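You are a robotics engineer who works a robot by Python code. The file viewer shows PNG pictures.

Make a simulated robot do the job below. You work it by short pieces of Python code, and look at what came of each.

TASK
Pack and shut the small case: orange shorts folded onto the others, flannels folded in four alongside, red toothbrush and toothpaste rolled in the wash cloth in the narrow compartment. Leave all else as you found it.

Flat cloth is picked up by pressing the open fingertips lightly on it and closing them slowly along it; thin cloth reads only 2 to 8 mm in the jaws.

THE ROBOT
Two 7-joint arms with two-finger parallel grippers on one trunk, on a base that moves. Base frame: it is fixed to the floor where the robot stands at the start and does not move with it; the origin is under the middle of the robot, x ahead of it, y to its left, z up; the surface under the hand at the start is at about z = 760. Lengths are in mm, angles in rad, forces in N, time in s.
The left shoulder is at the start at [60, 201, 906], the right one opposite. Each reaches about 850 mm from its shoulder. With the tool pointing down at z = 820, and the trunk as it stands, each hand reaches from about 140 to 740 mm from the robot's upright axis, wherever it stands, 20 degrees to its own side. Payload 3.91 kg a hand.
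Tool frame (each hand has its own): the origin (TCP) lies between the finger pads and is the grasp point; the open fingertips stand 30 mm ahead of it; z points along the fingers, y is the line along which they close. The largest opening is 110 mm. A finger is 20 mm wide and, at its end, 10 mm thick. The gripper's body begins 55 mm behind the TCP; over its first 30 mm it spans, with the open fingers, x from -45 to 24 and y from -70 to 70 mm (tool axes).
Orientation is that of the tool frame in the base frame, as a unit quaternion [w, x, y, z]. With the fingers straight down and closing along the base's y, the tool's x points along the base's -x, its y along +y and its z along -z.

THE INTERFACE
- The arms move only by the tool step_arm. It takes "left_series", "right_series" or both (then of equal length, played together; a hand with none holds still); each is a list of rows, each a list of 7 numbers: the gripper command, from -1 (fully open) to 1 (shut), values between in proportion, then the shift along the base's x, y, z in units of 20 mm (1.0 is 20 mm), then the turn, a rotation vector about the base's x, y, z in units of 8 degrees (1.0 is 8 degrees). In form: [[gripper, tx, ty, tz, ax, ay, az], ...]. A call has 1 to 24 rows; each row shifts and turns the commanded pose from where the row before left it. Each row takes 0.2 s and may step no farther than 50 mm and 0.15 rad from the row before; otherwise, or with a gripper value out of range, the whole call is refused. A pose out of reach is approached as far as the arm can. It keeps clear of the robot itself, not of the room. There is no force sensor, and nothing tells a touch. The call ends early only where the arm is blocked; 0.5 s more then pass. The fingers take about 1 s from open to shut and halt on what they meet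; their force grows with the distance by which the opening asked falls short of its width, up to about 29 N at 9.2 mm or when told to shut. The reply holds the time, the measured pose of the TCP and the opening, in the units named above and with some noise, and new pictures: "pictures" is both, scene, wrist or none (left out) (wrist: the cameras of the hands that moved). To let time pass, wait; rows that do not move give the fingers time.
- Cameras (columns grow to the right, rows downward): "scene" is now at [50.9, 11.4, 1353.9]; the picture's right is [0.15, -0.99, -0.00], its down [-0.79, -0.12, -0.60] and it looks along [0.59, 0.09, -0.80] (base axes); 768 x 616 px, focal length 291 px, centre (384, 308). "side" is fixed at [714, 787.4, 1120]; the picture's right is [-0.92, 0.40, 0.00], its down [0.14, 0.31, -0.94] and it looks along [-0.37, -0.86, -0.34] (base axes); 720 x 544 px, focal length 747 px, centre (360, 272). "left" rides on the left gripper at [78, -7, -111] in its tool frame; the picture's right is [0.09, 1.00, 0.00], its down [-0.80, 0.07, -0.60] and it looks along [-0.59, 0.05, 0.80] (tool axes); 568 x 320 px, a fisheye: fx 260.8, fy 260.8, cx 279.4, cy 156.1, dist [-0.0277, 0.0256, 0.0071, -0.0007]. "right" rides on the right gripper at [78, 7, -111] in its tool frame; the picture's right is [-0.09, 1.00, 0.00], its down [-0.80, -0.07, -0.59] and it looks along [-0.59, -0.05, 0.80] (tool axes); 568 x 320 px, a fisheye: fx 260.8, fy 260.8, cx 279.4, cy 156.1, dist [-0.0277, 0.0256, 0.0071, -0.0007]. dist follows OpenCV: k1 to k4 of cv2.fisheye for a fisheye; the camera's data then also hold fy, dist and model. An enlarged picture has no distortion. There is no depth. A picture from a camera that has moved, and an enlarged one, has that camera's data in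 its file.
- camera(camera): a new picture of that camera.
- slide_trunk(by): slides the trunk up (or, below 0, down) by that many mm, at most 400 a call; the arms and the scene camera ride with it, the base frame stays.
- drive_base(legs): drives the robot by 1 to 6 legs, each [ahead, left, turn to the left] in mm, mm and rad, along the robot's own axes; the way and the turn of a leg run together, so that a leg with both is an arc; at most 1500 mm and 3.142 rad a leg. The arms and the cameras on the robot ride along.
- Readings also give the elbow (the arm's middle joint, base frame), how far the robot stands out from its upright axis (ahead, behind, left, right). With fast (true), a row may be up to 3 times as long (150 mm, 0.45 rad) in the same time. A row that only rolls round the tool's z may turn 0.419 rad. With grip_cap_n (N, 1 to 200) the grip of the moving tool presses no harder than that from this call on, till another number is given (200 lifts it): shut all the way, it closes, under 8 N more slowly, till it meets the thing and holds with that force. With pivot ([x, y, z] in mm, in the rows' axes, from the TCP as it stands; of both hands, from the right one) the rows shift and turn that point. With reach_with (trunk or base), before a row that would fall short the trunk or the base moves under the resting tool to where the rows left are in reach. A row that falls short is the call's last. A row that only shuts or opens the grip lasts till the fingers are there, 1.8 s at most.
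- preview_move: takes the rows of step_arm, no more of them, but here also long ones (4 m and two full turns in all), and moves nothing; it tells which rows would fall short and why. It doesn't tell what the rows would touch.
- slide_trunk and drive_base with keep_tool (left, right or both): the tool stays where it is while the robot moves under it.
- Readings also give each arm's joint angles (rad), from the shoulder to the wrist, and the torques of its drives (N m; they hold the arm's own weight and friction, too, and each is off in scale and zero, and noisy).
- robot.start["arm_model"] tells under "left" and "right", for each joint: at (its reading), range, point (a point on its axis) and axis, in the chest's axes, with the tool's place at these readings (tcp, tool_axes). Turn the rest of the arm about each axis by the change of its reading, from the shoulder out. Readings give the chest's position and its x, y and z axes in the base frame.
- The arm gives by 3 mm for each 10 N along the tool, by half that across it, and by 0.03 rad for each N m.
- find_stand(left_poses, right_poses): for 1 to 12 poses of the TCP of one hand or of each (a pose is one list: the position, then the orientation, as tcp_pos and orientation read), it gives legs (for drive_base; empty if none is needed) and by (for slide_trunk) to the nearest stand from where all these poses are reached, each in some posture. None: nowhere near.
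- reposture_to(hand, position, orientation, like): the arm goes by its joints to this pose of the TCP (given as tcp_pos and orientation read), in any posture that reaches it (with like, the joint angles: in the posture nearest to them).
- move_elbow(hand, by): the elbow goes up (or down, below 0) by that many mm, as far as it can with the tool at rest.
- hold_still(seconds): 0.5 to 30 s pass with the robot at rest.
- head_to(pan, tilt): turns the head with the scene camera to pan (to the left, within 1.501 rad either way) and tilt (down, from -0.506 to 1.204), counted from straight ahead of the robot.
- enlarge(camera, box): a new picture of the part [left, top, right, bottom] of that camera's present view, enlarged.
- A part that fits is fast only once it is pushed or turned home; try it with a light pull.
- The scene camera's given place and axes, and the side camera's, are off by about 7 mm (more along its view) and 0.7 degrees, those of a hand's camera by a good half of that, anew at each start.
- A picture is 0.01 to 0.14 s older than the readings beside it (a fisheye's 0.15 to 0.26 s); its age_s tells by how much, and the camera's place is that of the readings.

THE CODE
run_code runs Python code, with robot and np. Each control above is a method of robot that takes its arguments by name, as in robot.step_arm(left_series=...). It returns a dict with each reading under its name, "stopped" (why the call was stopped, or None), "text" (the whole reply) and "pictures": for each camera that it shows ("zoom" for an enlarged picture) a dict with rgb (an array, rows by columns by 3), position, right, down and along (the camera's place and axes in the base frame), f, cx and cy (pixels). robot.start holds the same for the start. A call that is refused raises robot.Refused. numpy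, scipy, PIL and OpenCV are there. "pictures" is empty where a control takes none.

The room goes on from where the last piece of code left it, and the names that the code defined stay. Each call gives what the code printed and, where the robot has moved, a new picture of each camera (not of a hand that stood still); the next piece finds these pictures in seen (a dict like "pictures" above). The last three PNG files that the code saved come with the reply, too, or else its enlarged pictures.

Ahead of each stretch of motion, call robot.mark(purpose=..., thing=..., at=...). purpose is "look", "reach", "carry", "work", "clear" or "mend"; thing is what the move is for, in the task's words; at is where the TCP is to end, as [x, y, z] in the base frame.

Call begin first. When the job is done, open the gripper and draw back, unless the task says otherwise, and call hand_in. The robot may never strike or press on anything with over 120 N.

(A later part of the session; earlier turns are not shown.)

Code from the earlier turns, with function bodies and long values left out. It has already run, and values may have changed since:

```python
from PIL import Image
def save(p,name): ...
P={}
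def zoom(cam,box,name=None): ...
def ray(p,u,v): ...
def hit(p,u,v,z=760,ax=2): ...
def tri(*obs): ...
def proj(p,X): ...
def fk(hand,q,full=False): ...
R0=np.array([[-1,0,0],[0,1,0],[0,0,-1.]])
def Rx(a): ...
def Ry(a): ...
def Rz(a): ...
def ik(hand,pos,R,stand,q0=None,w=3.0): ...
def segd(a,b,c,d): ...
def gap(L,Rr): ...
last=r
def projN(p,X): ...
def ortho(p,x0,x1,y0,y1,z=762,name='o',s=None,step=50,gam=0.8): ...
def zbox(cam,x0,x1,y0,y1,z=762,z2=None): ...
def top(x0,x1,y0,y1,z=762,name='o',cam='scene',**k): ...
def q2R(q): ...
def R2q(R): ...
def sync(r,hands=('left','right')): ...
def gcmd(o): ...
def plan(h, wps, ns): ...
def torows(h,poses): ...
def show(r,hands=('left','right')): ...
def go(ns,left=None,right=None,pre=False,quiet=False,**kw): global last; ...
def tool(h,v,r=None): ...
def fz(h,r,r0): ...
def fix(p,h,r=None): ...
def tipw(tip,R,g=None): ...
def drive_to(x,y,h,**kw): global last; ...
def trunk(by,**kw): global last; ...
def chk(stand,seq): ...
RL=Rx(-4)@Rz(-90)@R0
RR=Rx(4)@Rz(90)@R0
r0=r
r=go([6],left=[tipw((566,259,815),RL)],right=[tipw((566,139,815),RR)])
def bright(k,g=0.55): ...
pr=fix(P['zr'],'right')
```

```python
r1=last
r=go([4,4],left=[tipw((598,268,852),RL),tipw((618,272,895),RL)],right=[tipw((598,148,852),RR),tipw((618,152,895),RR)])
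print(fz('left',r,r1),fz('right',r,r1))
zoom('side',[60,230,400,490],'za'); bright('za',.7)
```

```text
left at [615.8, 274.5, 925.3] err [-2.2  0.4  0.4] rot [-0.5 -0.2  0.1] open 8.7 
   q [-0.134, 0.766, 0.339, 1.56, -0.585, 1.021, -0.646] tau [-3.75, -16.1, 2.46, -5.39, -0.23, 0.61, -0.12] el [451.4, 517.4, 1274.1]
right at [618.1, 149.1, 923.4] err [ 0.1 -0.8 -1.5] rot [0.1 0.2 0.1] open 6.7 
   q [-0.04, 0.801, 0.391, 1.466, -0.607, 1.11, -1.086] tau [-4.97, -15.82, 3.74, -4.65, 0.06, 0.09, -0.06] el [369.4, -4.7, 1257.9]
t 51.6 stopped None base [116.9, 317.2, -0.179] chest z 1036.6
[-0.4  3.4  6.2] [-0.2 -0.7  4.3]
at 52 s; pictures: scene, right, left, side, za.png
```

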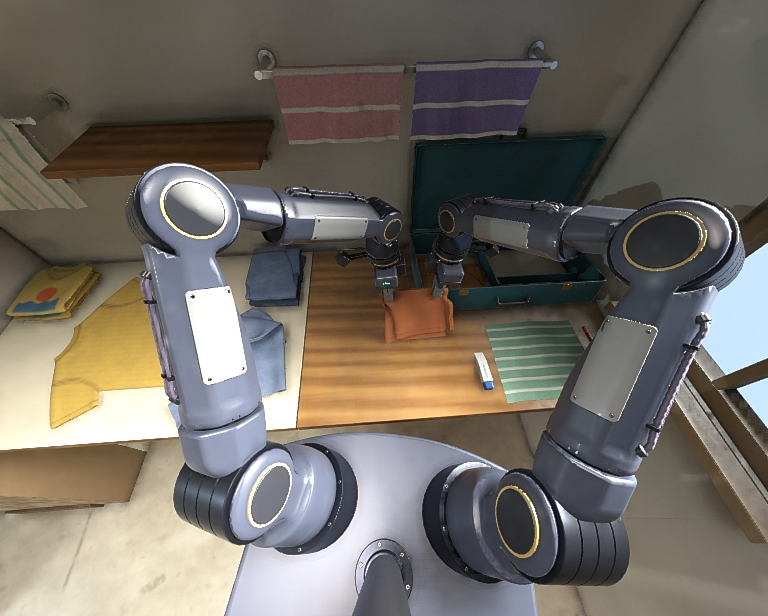

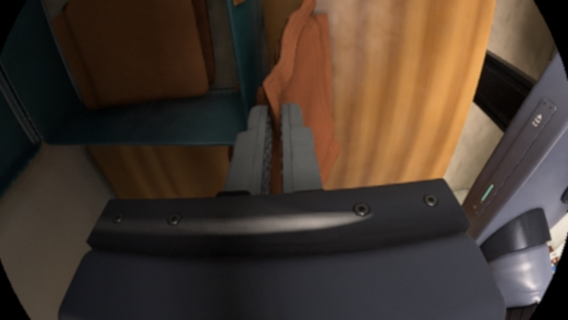

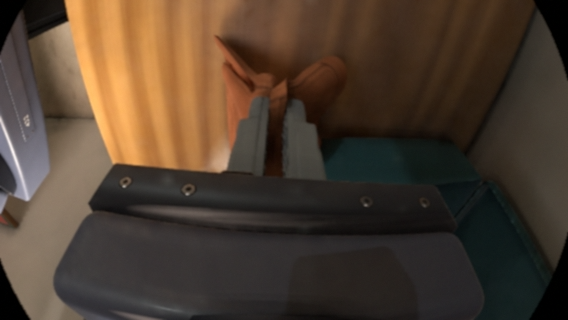

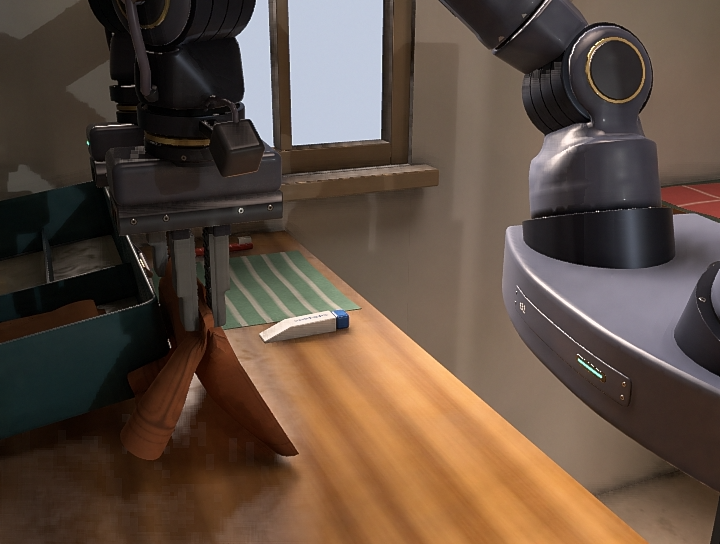

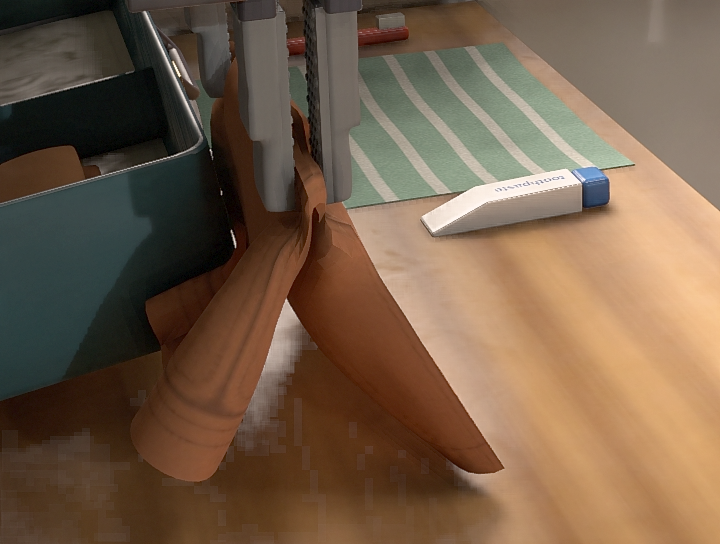

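```python
zoom('side',[100,320,200,420],'za'); bright('za',.5)
zoom('right',[180,40,300,160],'zr'); bright('zr',.5)
zoom('scene',[380,120,640,330],'zb'); bright('zb',.7)
```

```text
at 52 s; pictures: za.png, zr.png, zb.png
```

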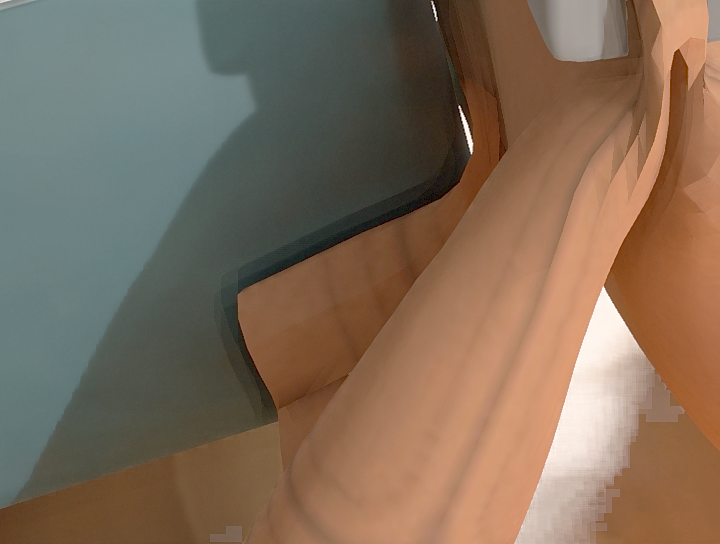

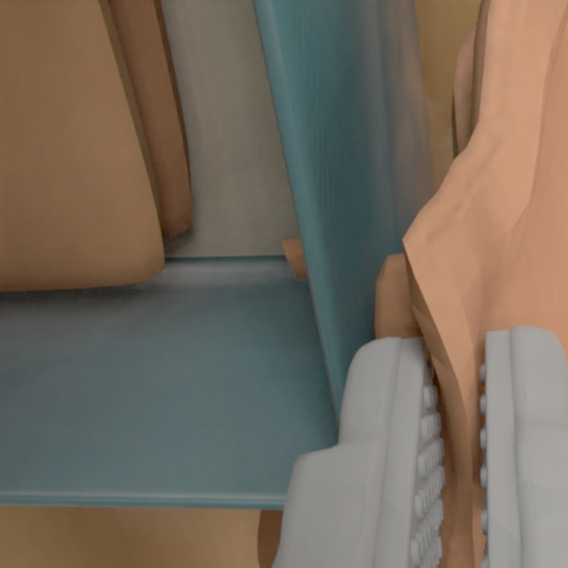

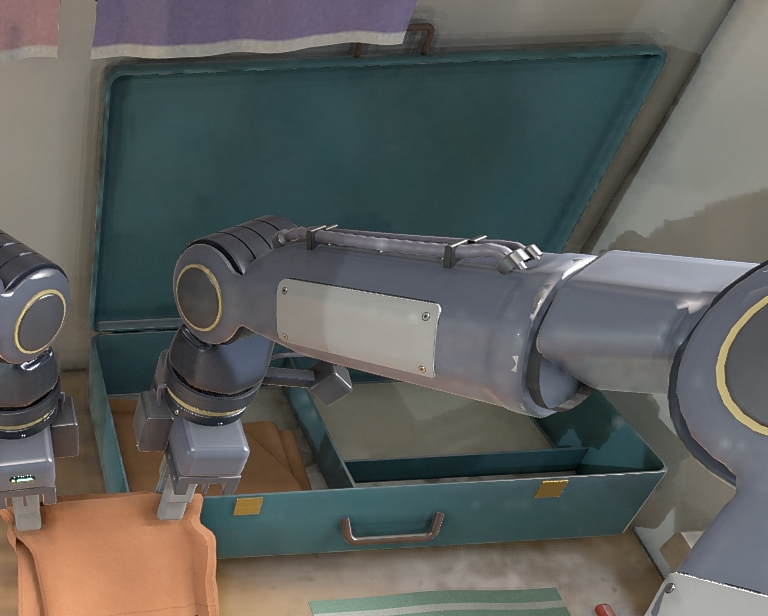

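```python
robot.mark(purpose='mend',thing='orange shorts',at=[612,154,882])
r=go([8],left=[tipw((610,274,853),RL)],right=[tipw((610,154,853),RR)])
print(fz('left',r,r1),fz('right',r,r1))
zoom('side',[0,190,300,500],'za'); bright('za',.6)
zoom('right',[130,0,330,200],'zr'); bright('zr',.5)
zoom('scene',[380,120,640,330],'zb'); bright('zb',.7)
```

```text
left at [608.4, 276.2, 885.3] err [-1.6  0.1  2.4] rot [-0.5 -0.2  0.1] open 8.7 
   q [-0.131, 0.817, 0.302, 1.62, -0.627, 0.913, -0.609] tau [-4.27, -14.31, 2.16, -4.67, -0.24, 0.19, -0.1] el [461.0, 511.9, 1263.5]
right at [609.5, 151.6, 882.8] err [-0.5 -0.3 -0.1] rot [0.1 0.2 0.1] open 6.7 
   q [-0.03, 0.85, 0.358, 1.529, -0.644, 1.002, -1.051] tau [-5.26, -15.01, 3.58, -4.34, 0.05, 0.04, -0.03] el [378.7, -4.3, 1251.3]
t 53.8 stopped None base [116.9, 317.2, -0.179] chest z 1036.7
[0.4 1.3 2.2] [0.  0.1 2.7]
at 54 s; pictures: scene, right, left, side, za.png, zr.png, zb.png
```

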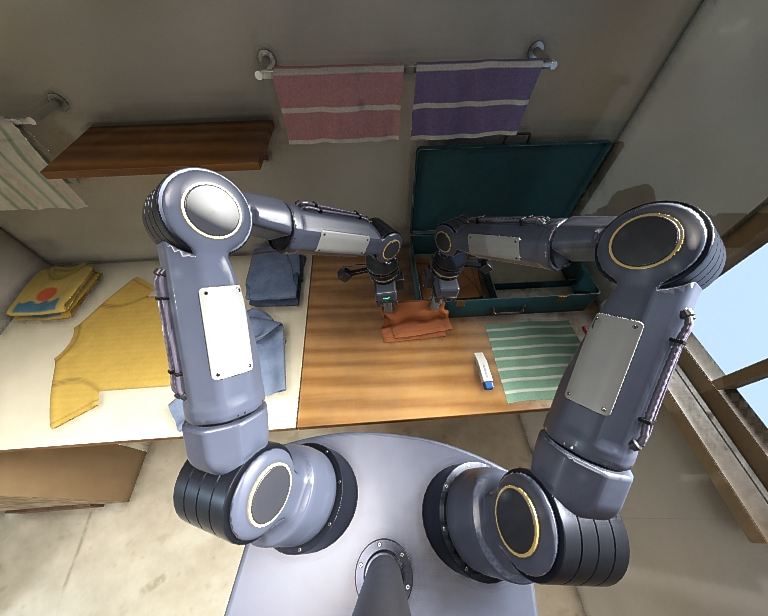

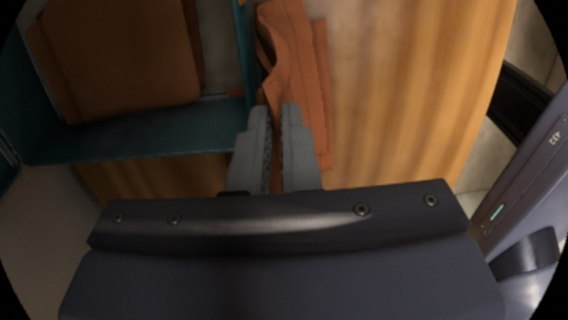

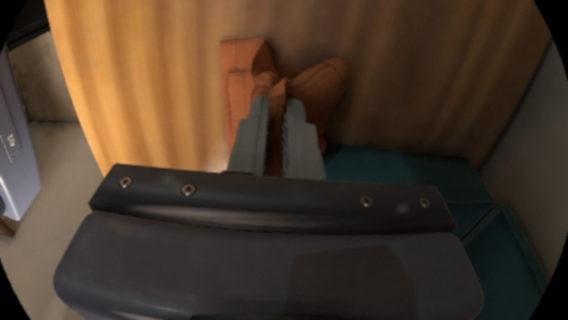

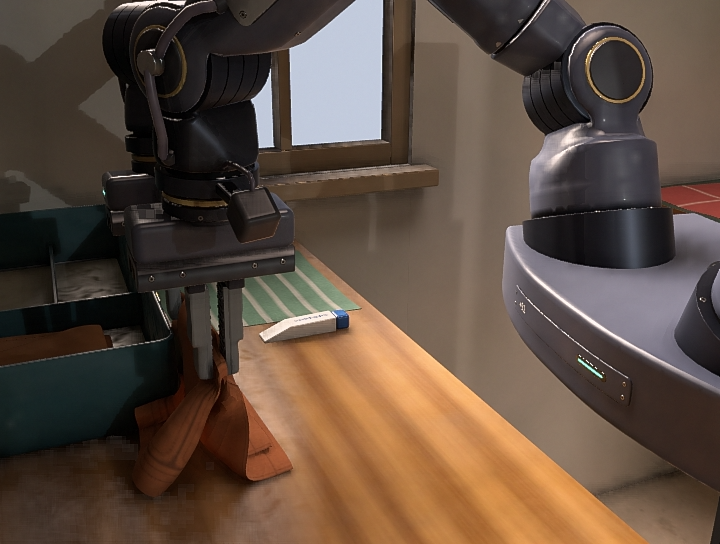

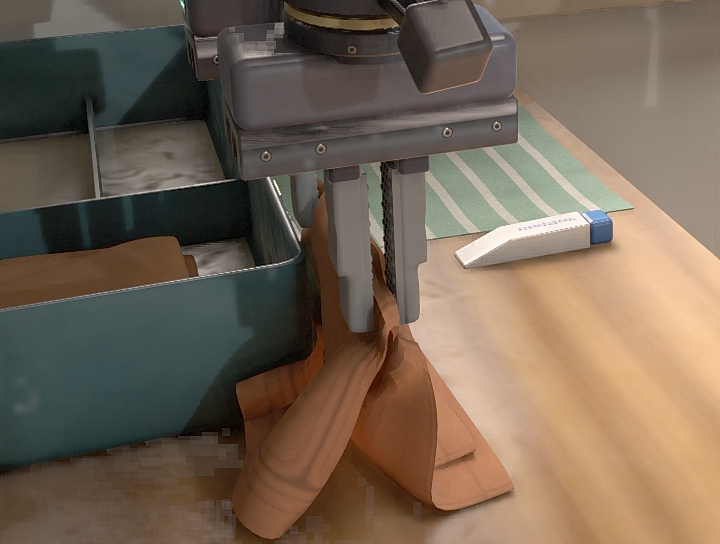

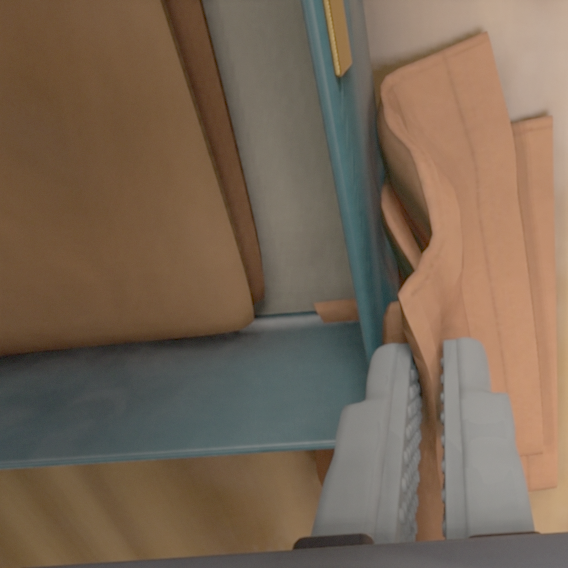

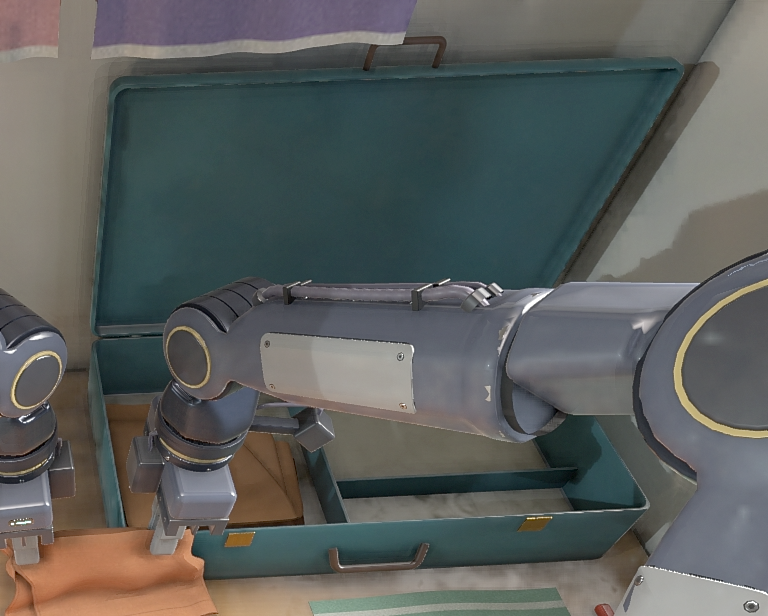

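```python
pr=fix(P['zr'],'right')
print('left rim',tri((pr,20,464),('za',20,316)))
for z in (838,842,846): print(z,'right cam: left rim',hit(pr,20,465,z),hit(pr,320,445,z),'front rim',hit(pr,310,5,z),hit(pr,362,300,z),'| side',hit('za',10,317,z),hit('za',270,267,z),hit('za',300,252,z),hit('za',265,180,z))
print('scrap',hit(pr,316,304,770),hit(pr,356,300,770),hit(pr,322,322,775),'floor line',hit(pr,255,316,765),'stack front',hit(pr,252,315,790),hit(pr,262,290,775))
print('lid TL',[ (x,hit('zb',111,80,x,0)) for x in (880,900,920)],'TR',[ (x,hit('zb',683,62,x,0)) for x in (880,900,920)])
print('hinge',hit('zb',93,337,843))
```

```text
left rim (array([757.4, 186.5, 841. ]), [0.9, 0.9])
838 right cam: left rim [759.5 189.1 838. ] [652.9 189.7 838. ] front rim [629.3  72.7 838. ] [629.7 138.5 838. ] | side [763.  177.8 838. ] [644.5 170.7 838. ] [627.6 158.6 838. ] [628.5  49.3 838. ]
842 right cam: left rim [755.4 186.  842. ] [651.6 186.5 842. ] front rim [628.7  72.6 842. ] [629.  136.7 842. ] | side [762.3 186.4 842. ] [645.5 179.4 842. ] [628.8 167.5 842. ] [629.7  59.7 842. ]
846 right cam: left rim [751.3 182.8 846. ] [650.3 183.3 846. ] front rim [628.   72.5 846. ] [628.3 134.8 846. ] | side [761.6 195.1 846. ] [646.5 188.2 846. ] [630.  176.4 846. ] [631.   70.2 846. ]
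scrap [660.4 170.  770. ] [643.8 169.7 770. ] [658.4 175.7 775. ] floor line [688.7 175.4 765. ] stack front [680.3 163.  790. ] [679. 160. 775.]
lid TL [(880, array([ 880. ,  180. , 1137.7])), (900, array([ 900. ,  176.2, 1128. ])), (920, array([ 920. ,  172.4, 1118.3]))] TR [(880, array([ 880. , -308.3, 1133.9])), (900, array([ 900. , -325.9, 1124.1])), (920, array([ 920. , -343.4, 1114.2]))]
hinge [911.3 168.5 843. ]
at 54 s; pictures: none, as the robot has not moved
```

```python
RL2=Rx(-15)@Rz(-90)@R0; RR2=Rx(40)@Rz(90)@R0
Lw=[tipw((625,235,872),Rx(-10)@Rz(-90)@R0),tipw((650,181,868),RL2),tipw((650,181,850),RL2)]
Rw=[tipw((611,152,854),Rx(25)@Rz(90)@R0),tipw((612,150,855),RR2),tipw((612,150,855),RR2)]
go([4,5,3],left=Lw,right=Rw,pre=True)
go([4,5,3,6],left=Lw+[tipw((650,181,838),RL2)],right=Rw+[tipw((620,152,930),RR2)],pre=True)
```

```text
left max step 15.0 mm 0.026 rad
right max step 3.7 mm 0.092 rad
every row is in reach
left max step 15.0 mm 0.026 rad
right max step 20.1 mm 0.092 rad
every row is in reach
at 54 s; pictures: scene, side
```

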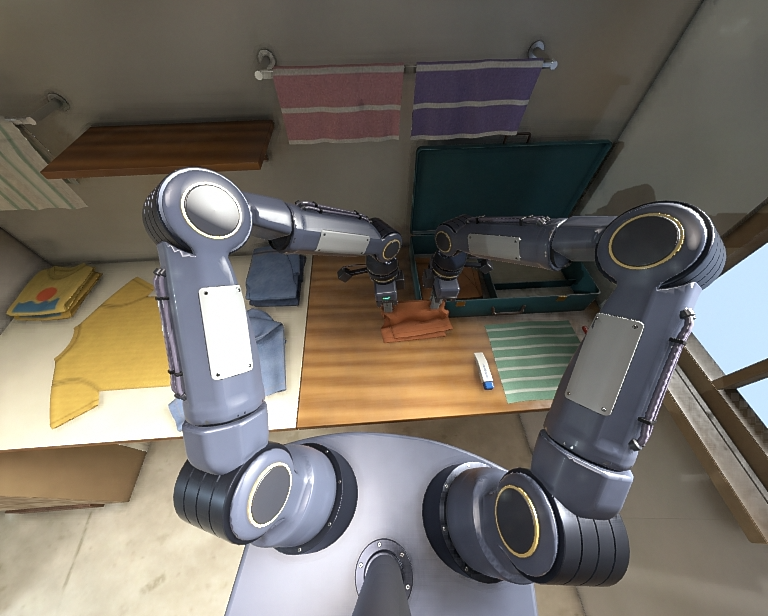

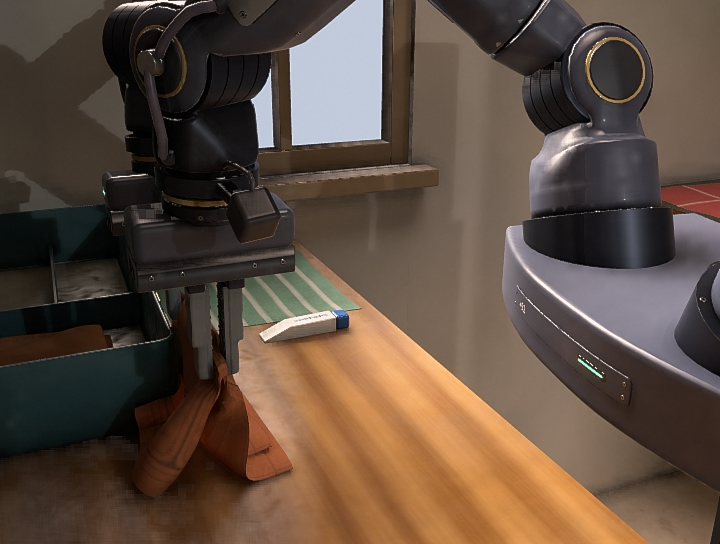

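```python
robot.mark(purpose='mend',thing='case',at=[650,189,879])
r=go([4,5],left=Lw[:2],right=Rw[:2]); r2=r
r=go([3],left=[tipw((650,180,851),RL2)])
print(fz('left',r,r2),fz('right',r,r2))
zoom('side',[40,230,320,500],'za'); bright('za',.6)
zoom('left',[170,0,400,200],'zl'); bright('zl',.6)
```

```text
left at [648.0, 191.9, 898.5] err [-2.   3.1  1.5] rot [-0.2 -0.1  0.2] open 7.8 
   q [-0.152, 0.97, 0.387, 1.353, -0.539, 0.915, -0.679] tau [-6.34, -16.23, 4.88, -5.12, 0.37, -1.16, -0.06] el [490.4, 482.6, 1229.8]
right at [611.4, 129.9, 877.2] err [-0.6 -0.8 -0.8] rot [-0.3 -0.1  0.4] open 6.2 
   q [0.482, 0.976, 0.71, 1.482, -0.29, 0.963, -1.55] tau [-6.53, -16.32, 6.25, -2.88, 1.09, -0.09, 0.01] el [351.2, -119.1, 1168.2]
t 56.1 stopped None base [116.9, 317.2, -0.179] chest z 1037.2
left at [647.8, 188.6, 887.3] err [-2.2  0.8  7.3] rot [-0.4 -0.3  0. ] open 7.9 
   q [-0.148, 0.993, 0.38, 1.351, -0.545, 0.887, -0.681] tau [-4.83, -10.82, 2.52, -3.39, 0.15, -0.63, -0.09] el [492.0, 475.9, 1224.0]
t 57.3 stopped None base [116.9, 317.2, -0.179] chest z 1037.4
[  1.6  -1.2 -11.3] [ 0.2 -0.7 -0.9]
at 57 s; pictures: scene, right, left, side, za.png, zl.png
```

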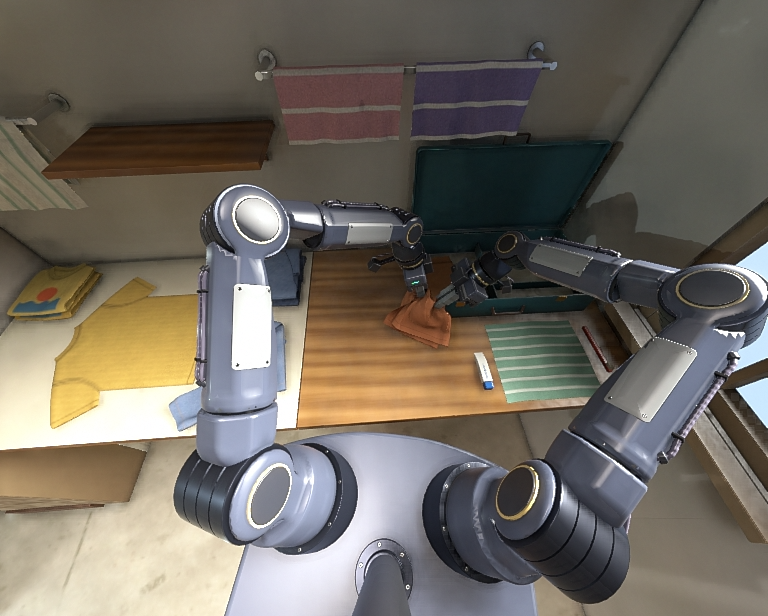

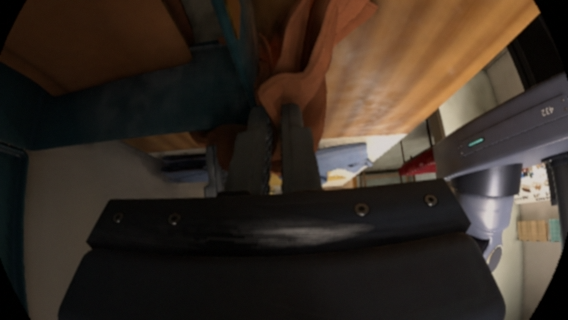

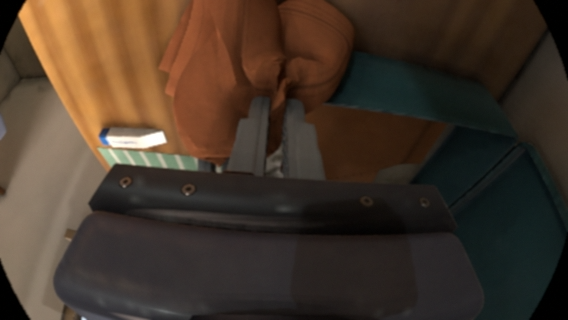

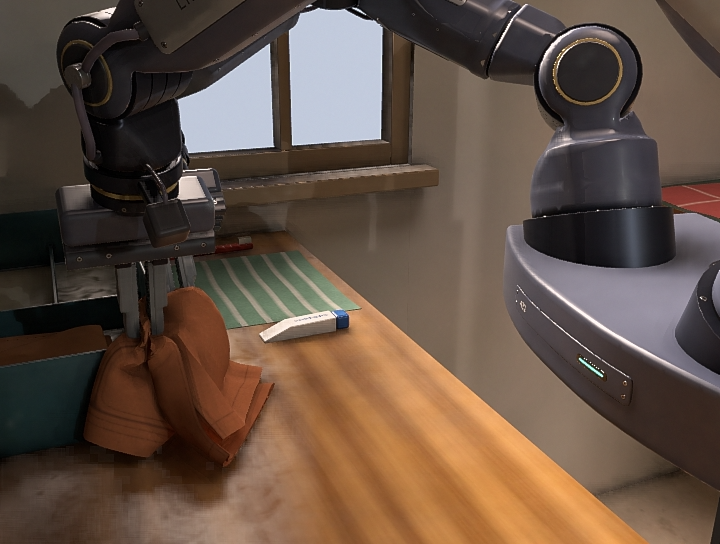

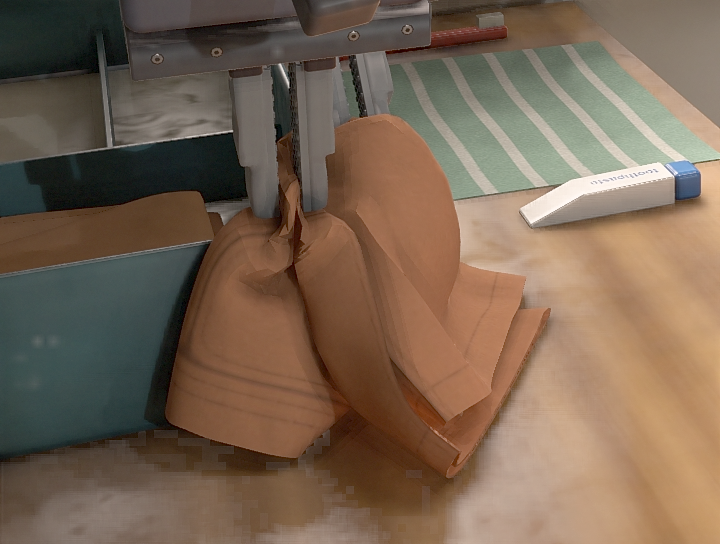

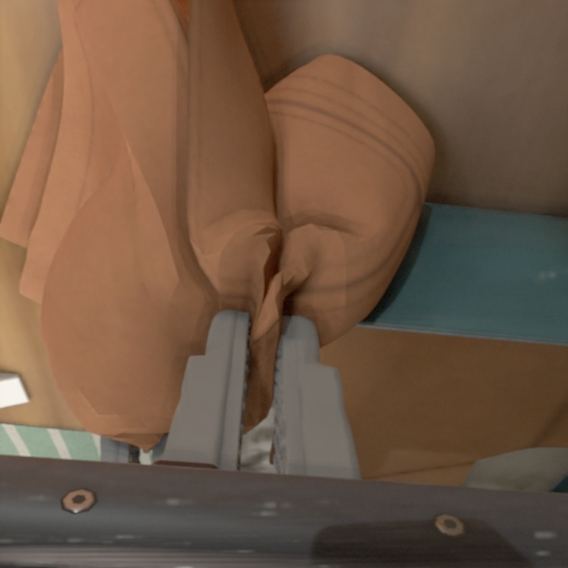

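```python
def pull(zr,zl,xr=614,yr=152,n=4):
    r=go([n],left=[tipw((650,180,zl),RL2)],right=[tipw((xr,yr,zr),RR2)])
    fl,fr=fz('left',r,r2),fz('right',r,r2); print('F',fl,fr); return fl,fr
fl,fr=pull(872,849)
if fr[2]<20: fl,fr=pull(884,846)
zoom('side',[40,230,320,500],'za'); bright('za',.6)
zoom('right',[150,0,350,200],'zr'); bright('zr',.5)
```

```text
left at [650.0, 188.8, 886.7] err [0.  1.  8.7] rot [-0.4 -0.3  0.1] open 7.9 
   q [-0.147, 0.995, 0.38, 1.353, -0.545, 0.885, -0.681] tau [-4.85, -10.25, 1.88, -2.39, 0.03, -0.68, -0.03] el [491.7, 483.1, 1222.5]
right at [613.9, 132.7, 893.9] err [-0.1 -0.  -1.1] rot [-0.2  0.1  0.3] open 5.6 
   q [0.469, 0.953, 0.719, 1.471, -0.278, 0.991, -1.532] tau [-6.2, -17.44, 7.69, -4.05, 1.58, -0.15, -0.1] el [351.0, -118.0, 1181.2]
t 58.7 stopped None base [116.9, 317.2, -0.179] chest z 1037.2
F [  0.4  -0.6 -12.5] [ 1.2 -0.7  3.5]
left at [649.9, 189.1, 884.6] err [-0.1  1.3  9.6] rot [-0.8 -0.2  0.1] open 8.1 
   q [-0.145, 0.997, 0.382, 1.351, -0.543, 0.883, -0.684] tau [-3.97, -7.93, 0.78, -2.44, -0.23, -0.6, -0.09] el [494.2, 476.9, 1223.1]
right at [614.3, 131.5, 905.4] err [ 0.3 -1.2 -1.6] rot [-0.2 -0.   0.3] open 4.6 
   q [0.463, 0.937, 0.726, 1.468, -0.269, 1.009, -1.524] tau [-5.77, -19.92, 8.59, -4.27, 1.91, -0.14, -0.02] el [347.4, -116.3, 1184.0]
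t 60.0 stopped None base [116.9, 317.2, -0.179] chest z 1037.2
F [  3.1  -1.7 -17.9] [-0.8 -3.9  9.3]
at 60 s; pictures: scene, right, side, za.png, zr.png
```

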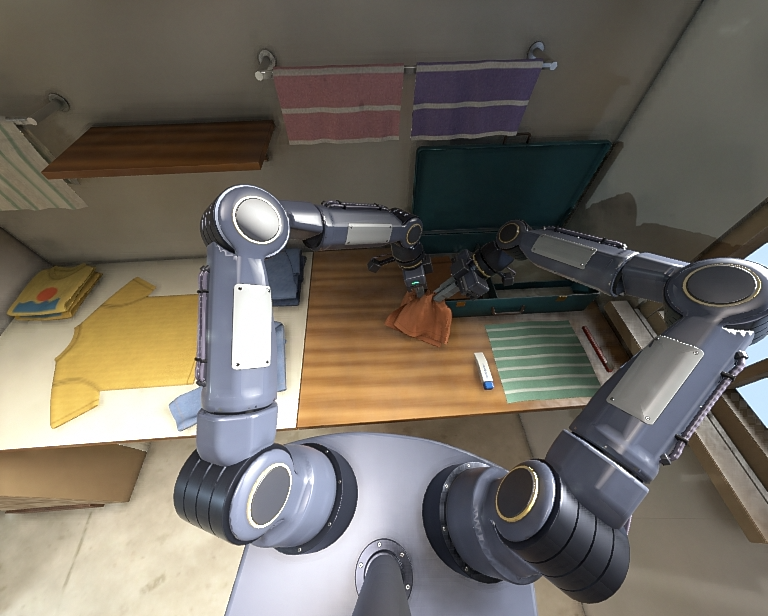

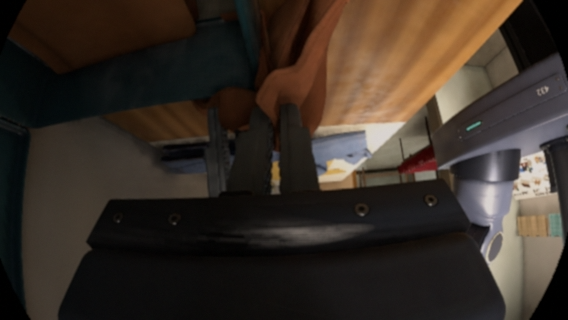

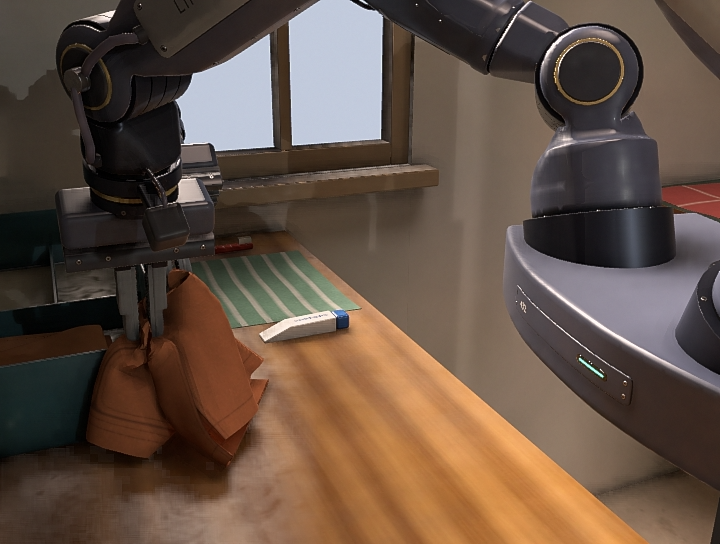

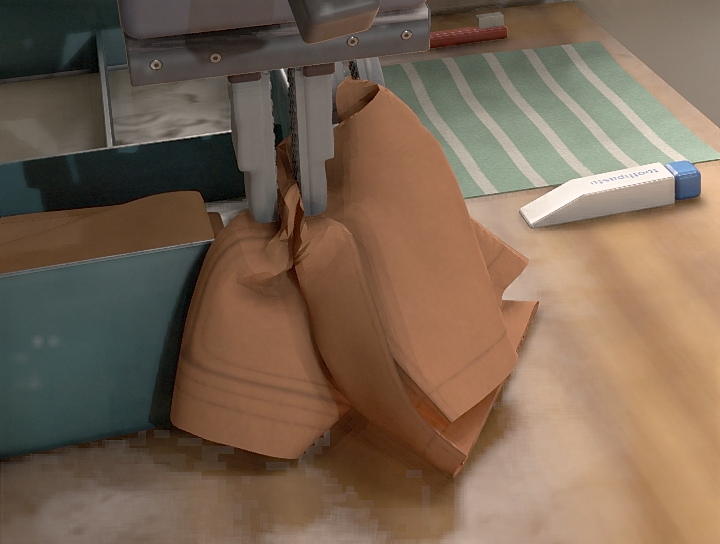

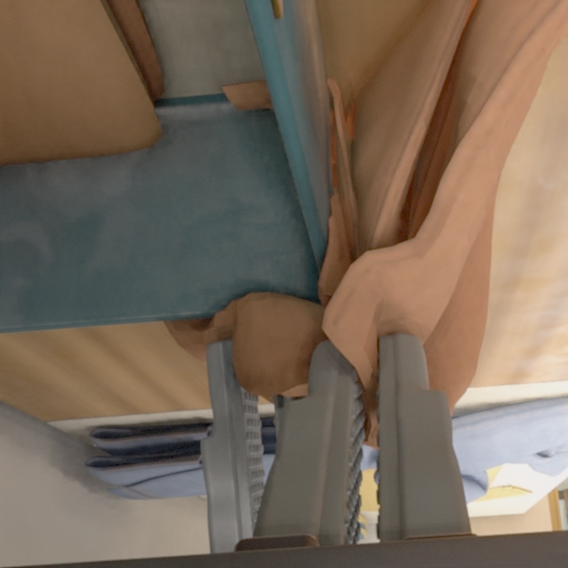

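```python
robot.mark(purpose='mend',thing='orange shorts',at=[548,205,808])
Lw=[tipw((648,184,870),RL2),tipw((622,245,868),Rx(-10)@Rz(-90)@R0),tipw((600,270,850),RL),tipw((562,268,812),RL),tipw((548,268,782),RL)]
Rw=[tipw((612,152,862),RR2),tipw((610,152,856),Rx(22)@Rz(90)@R0),tipw((600,150,850),Rx(10)@Rz(90)@R0),tipw((562,148,812),RR),tipw((546,148,782),RR)]
r=go([3,4,3,4,4],left=Lw,right=Rw)
print(fz('left',r,r1),fz('right',r,r1))
zoom('side',[100,300,440,520],'za'); bright('za',.7)
```

```text
left at [547.5, 271.5, 812.9] err [-0.5  1.4  1. ] rot [-0.5 -0.2  0.2] open 7.8 
   q [-0.209, 0.894, 0.202, 1.834, -0.745, 0.642, -0.396] tau [-3.9, -12.84, 0.88, -2.14, -0.14, 0.49, -0.02] el [471.1, 479.1, 1254.1]
right at [546.7, 146.5, 814.0] err [0.7 0.6 2.1] rot [ 0.1 -0.1  0.2] open 4.6 
   q [-0.007, 0.857, 0.265, 1.808, -0.764, 0.714, -0.922] tau [-3.85, -13.77, 1.71, -2.25, -0.23, 0.61, -0.05] el [382.1, -12.7, 1246.0]
t 64.0 stopped None base [116.9, 317.2, -0.179] chest z 1037.0
[-3.   3.4  0.1] [-2.9 -3.2  0.2]
at 64 s; pictures: scene, right, left, side, za.png
```

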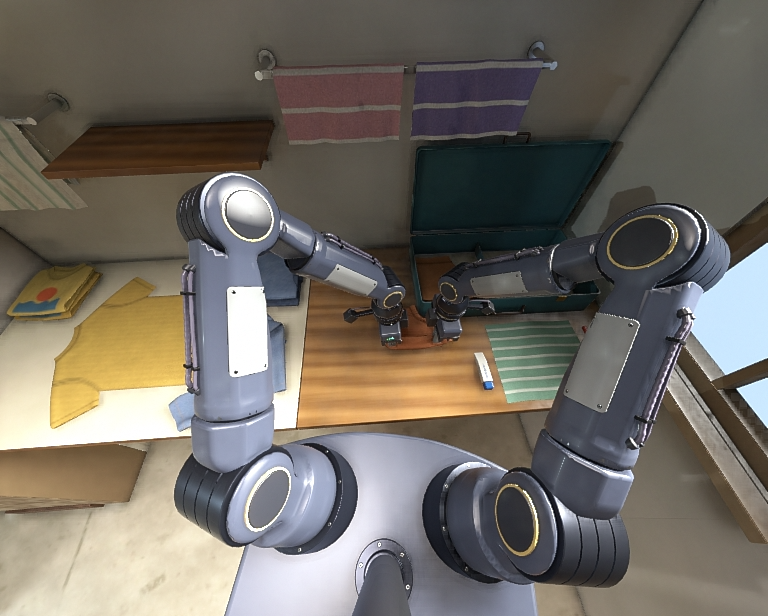

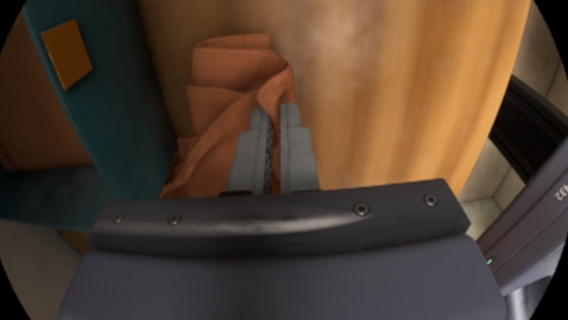

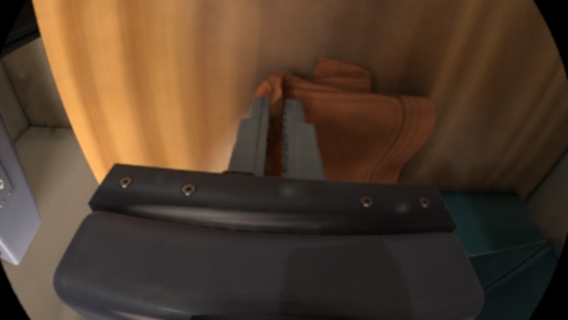

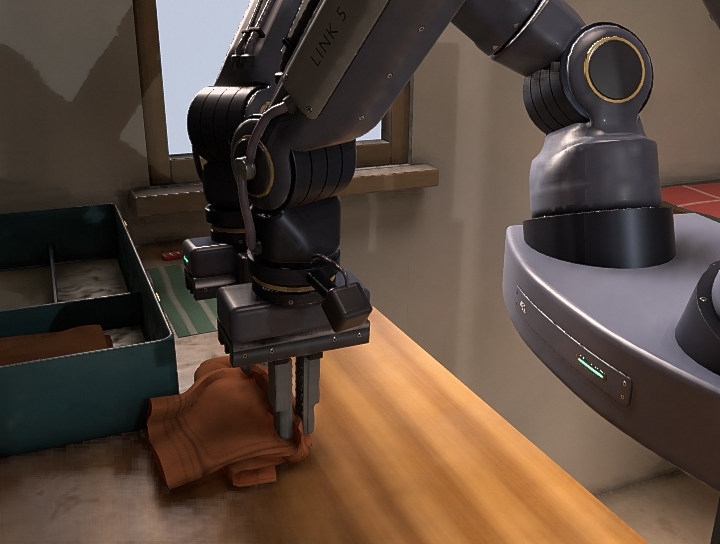

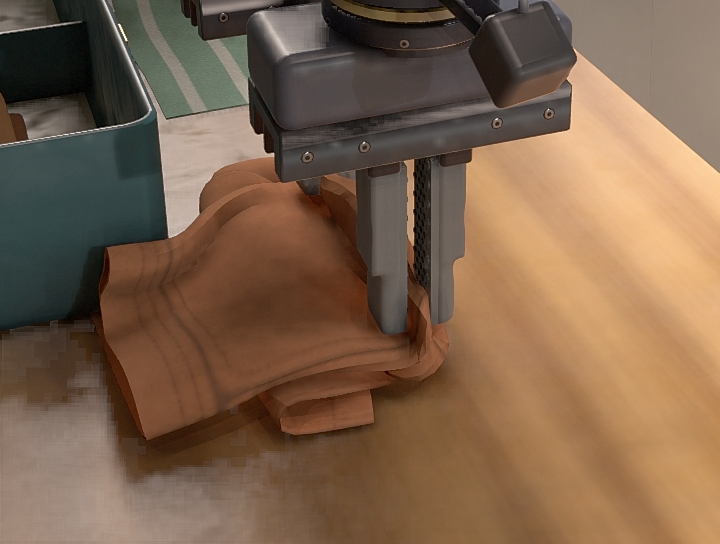

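```python
RB=Rz(180)@R0; RRv=Rz(90)@R0
Lw=[tipw((548,268,788),RL,30),tipw((565,262,860),Rz(-15)@RL,40),tipw((610,225,885),Rz(-150)@R0,44),tipw((650,186,868),RB,44)]
Rw=[tipw((546,148,788),RR,28),tipw((560,120,860),RR,36),tipw((610,50,885),RRv,36),tipw((631,20,865),RRv,36)]
go([3,4,6,5],left=Lw,right=Rw,pre=True)
r=go([3,4,6,5],left=Lw,right=Rw)
zoom('left',[170,0,400,200],'zl'); bright('zl',.55)
zoom('right',[150,0,400,200],'zr'); bright('zr',.55)
zoom('side',[60,280,360,500],'za'); bright('za',.6)
```

```text
left max step 24.0 mm 0.131 rad
right max step 25.3 mm 0.012 rad
every row is in reach
left at [648.9, 186.4, 899.8] err [-1.1  0.4  1.8] rot [-0.2  0.3  0.2] open 44.0 
   q [-0.175, 1.115, 0.576, 1.171, -0.855, 1.285, -2.056] tau [-5.9, -16.97, 3.89, -4.49, -0.01, -0.12, -0.04] el [510.9, 451.8, 1193.7]
right at [631.3, 19.9, 896.0] err [ 0.3 -0.1  1. ] rot [ 0.2 -0.   0.2] open 36.0 
   q [0.154, 0.803, 0.319, 1.4, -0.656, 1.093, -1.328] tau [-5.56, -14.94, 3.41, -4.41, -0.04, 0.01, 0.01] el [358.3, -48.2, 1244.6]
t 70.2 stopped None base [116.9, 317.2, -0.179] chest z 1036.9
at 70 s; pictures: scene, right, left, side, zl.png, zr.png, za.png
```

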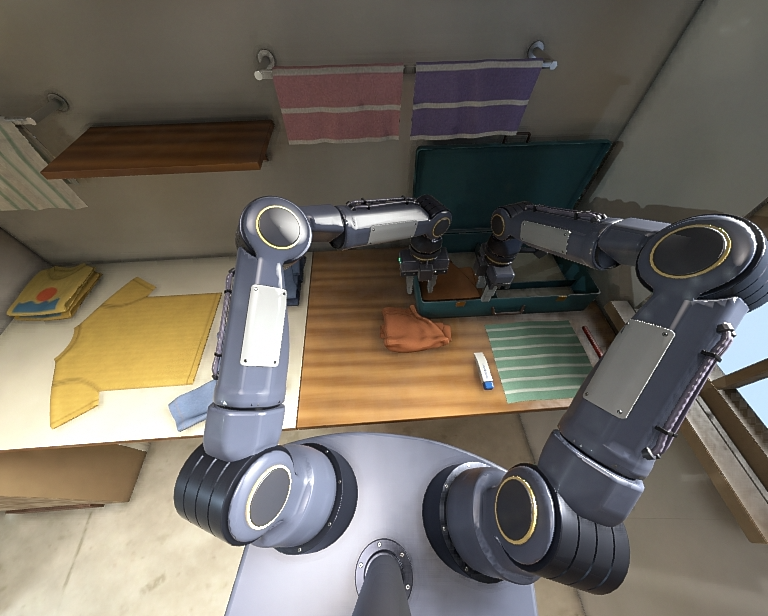

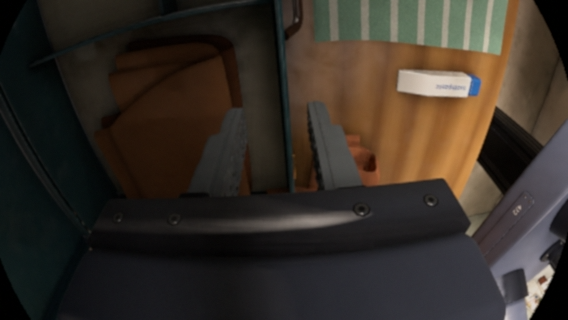

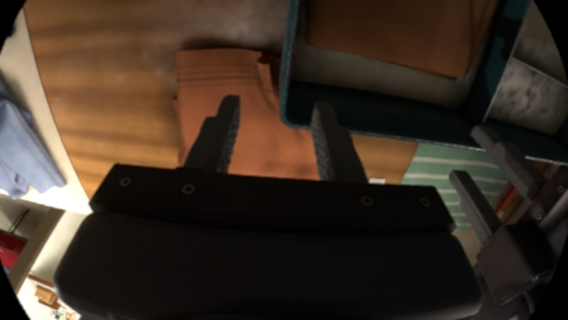

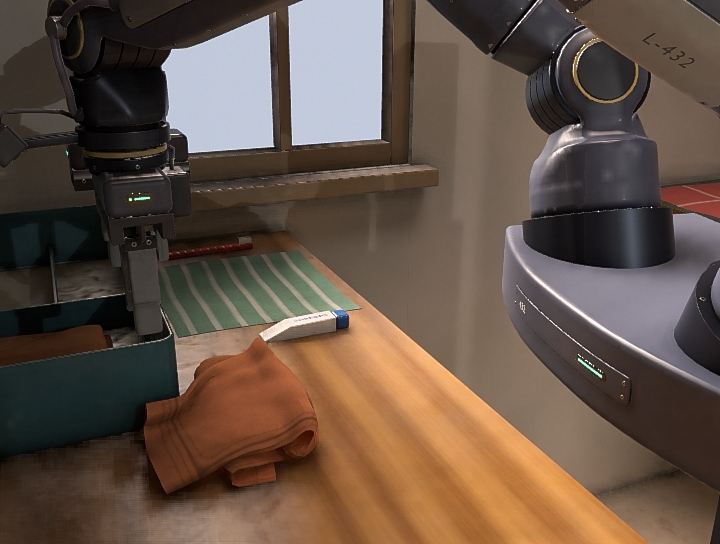

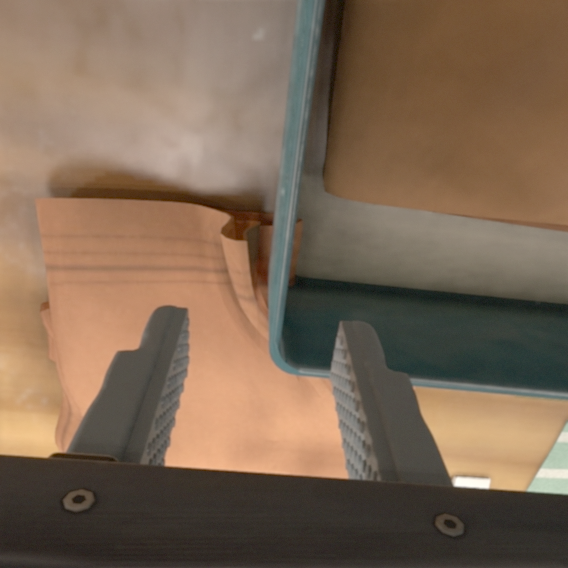

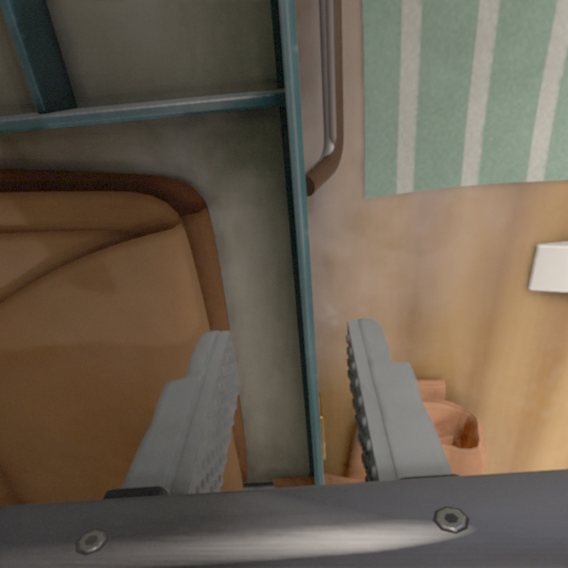

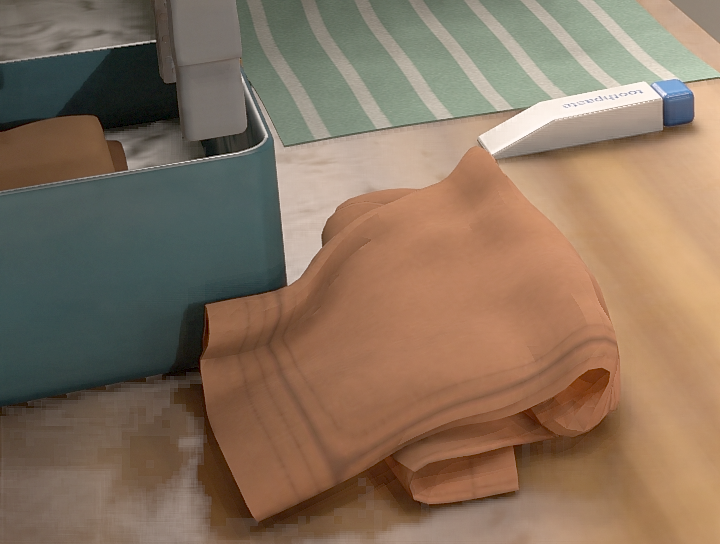

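```python
zoom('left',[255,40,325,135],'zl'); bright('zl',.45)
zoom('right',[255,150,315,205],'zr'); bright('zr',.45)
pl=fix(P['zl'],'left'); pr=fix(P['zr'],'right')
print(pl['position'],pl['f'],pr['position'])
```

```text
[ 721.9  194.9 1015.3] 1404.9 [ 621.7  -56.2 1007.3]
at 70 s; pictures: zl.png, zr.png
```

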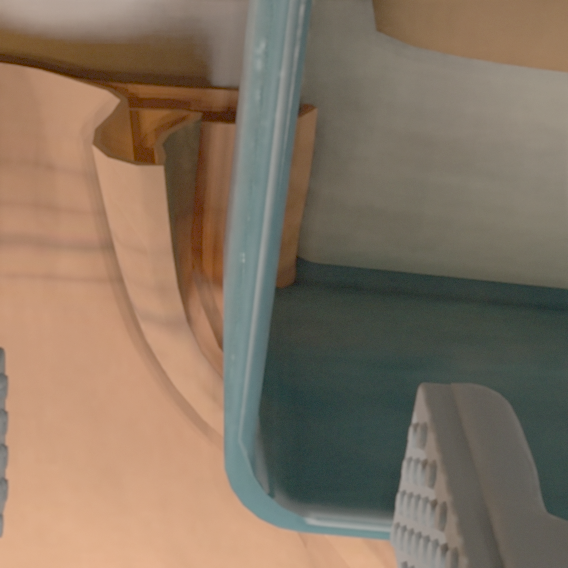

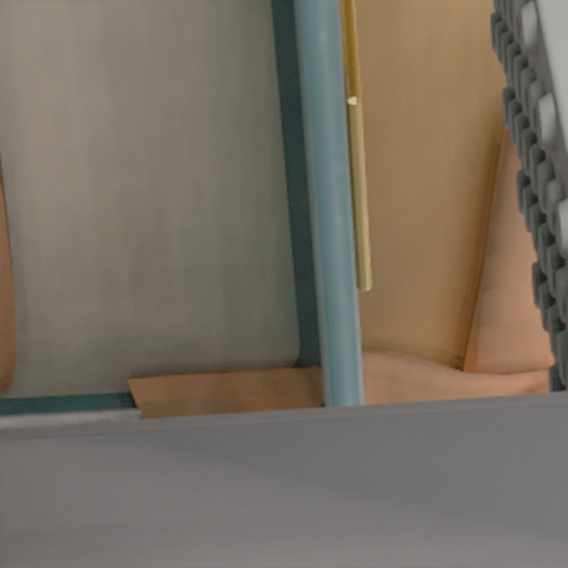

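```python
print('scrap corner',tri((pl,316,107),(pr,129,378)),'front end',tri((pl,296,283),(pr,318,367)))
print('floor/front line',hit(pl,450,275,765),hit(pr,297,350,765),hit(pr,60,397,765))
print('rim',hit(pl,252,0,842),hit(pl,310,0,842),hit(pl,226,350,842),hit(pl,268,350,842),'front',hit(pl,380,520,842),hit(pl,380,538,842),hit(pr,295,0,842),hit(pr,340,0,842))
print('stack',hit(pl,376,32,790),hit(pr,15,380,775))
print('top corner',hit(pl,130,150,800), tri((pl,162,162),('za',207,305)))
```

```text
scrap corner (array([658. , 172.9, 767.7]), [0.8, 0.8]) front end (array([628.1, 172.4, 768.6]), [0.3, 0.3])
floor/front line [631.1 144.1 765. ] [630.9 172.1 765. ] [669.1 179.1 765. ]
rim [688.5 188.  842. ] [689.1 181.5 842. ] [646.4 187.1 842. ] [646.9 181.6 842. ] front [622.8 162.9 842. ] [619.9 162.4 842. ] [625.2  54.8 842. ] [621.   55.2 842. ]
stack [675.8 167.1 790. ] [673.5 165.2 775. ]
top corner [658.4 202.4 800. ] (array([657.4, 197.7, 794.9]), [1.8, 1.8])
at 70 s; pictures: none, as the robot has not moved
```

```python
RB2=Rx(3)@RB
r3=last
Lw=[tipw((646,188,850),RB2,50),tipw((645,188,785),RB2,50),tipw((645,188,768),RB2,50)]
Rw=[tipw((623.5,20,850),RRv,36),tipw((623.5,20,812),RRv,30),tipw((623.5,20,812),RRv,0)]
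r=go([2,5,5],left=Lw,right=Rw)
print(fz('left',r,r3),fz('right',r,r3))
zoom('left',[190,20,370,180],'zl'); bright('zl',.45)
zoom('right',[200,40,340,180],'zr'); bright('zr',.45)
zoom('side',[60,280,360,500],'za'); bright('za',.6)
```

```text
left at [644.0, 188.0, 800.8] err [-1.   1.6  2.8] rot [-0.1  0.2  0.2] open 49.5 
   q [-0.164, 1.276, 0.497, 1.187, -0.953, 1.154, -1.993] tau [-5.64, -17.69, 3.77, -3.52, -0.07, -0.08, -0.04] el [525.3, 432.2, 1150.2]
right at [624.3, 19.3, 842.9] err [ 0.8 -0.7  0.9] rot [ 0.2  0.3 -0.5] open 3.8 
   q [0.183, 0.878, 0.302, 1.445, -0.716, 0.984, -1.276] tau [-5.97, -15.46, 3.87, -3.24, 0.01, 0.03, -0.35] el [373.3, -53.2, 1223.6]
t 73.7 stopped None base [116.9, 317.2, -0.179] chest z 1036.3
[-2.3  1.8  2. ] [-3.1  0.6  2.3]
at 74 s; pictures: scene, right, left, side, zl.png, zr.png, za.png
```

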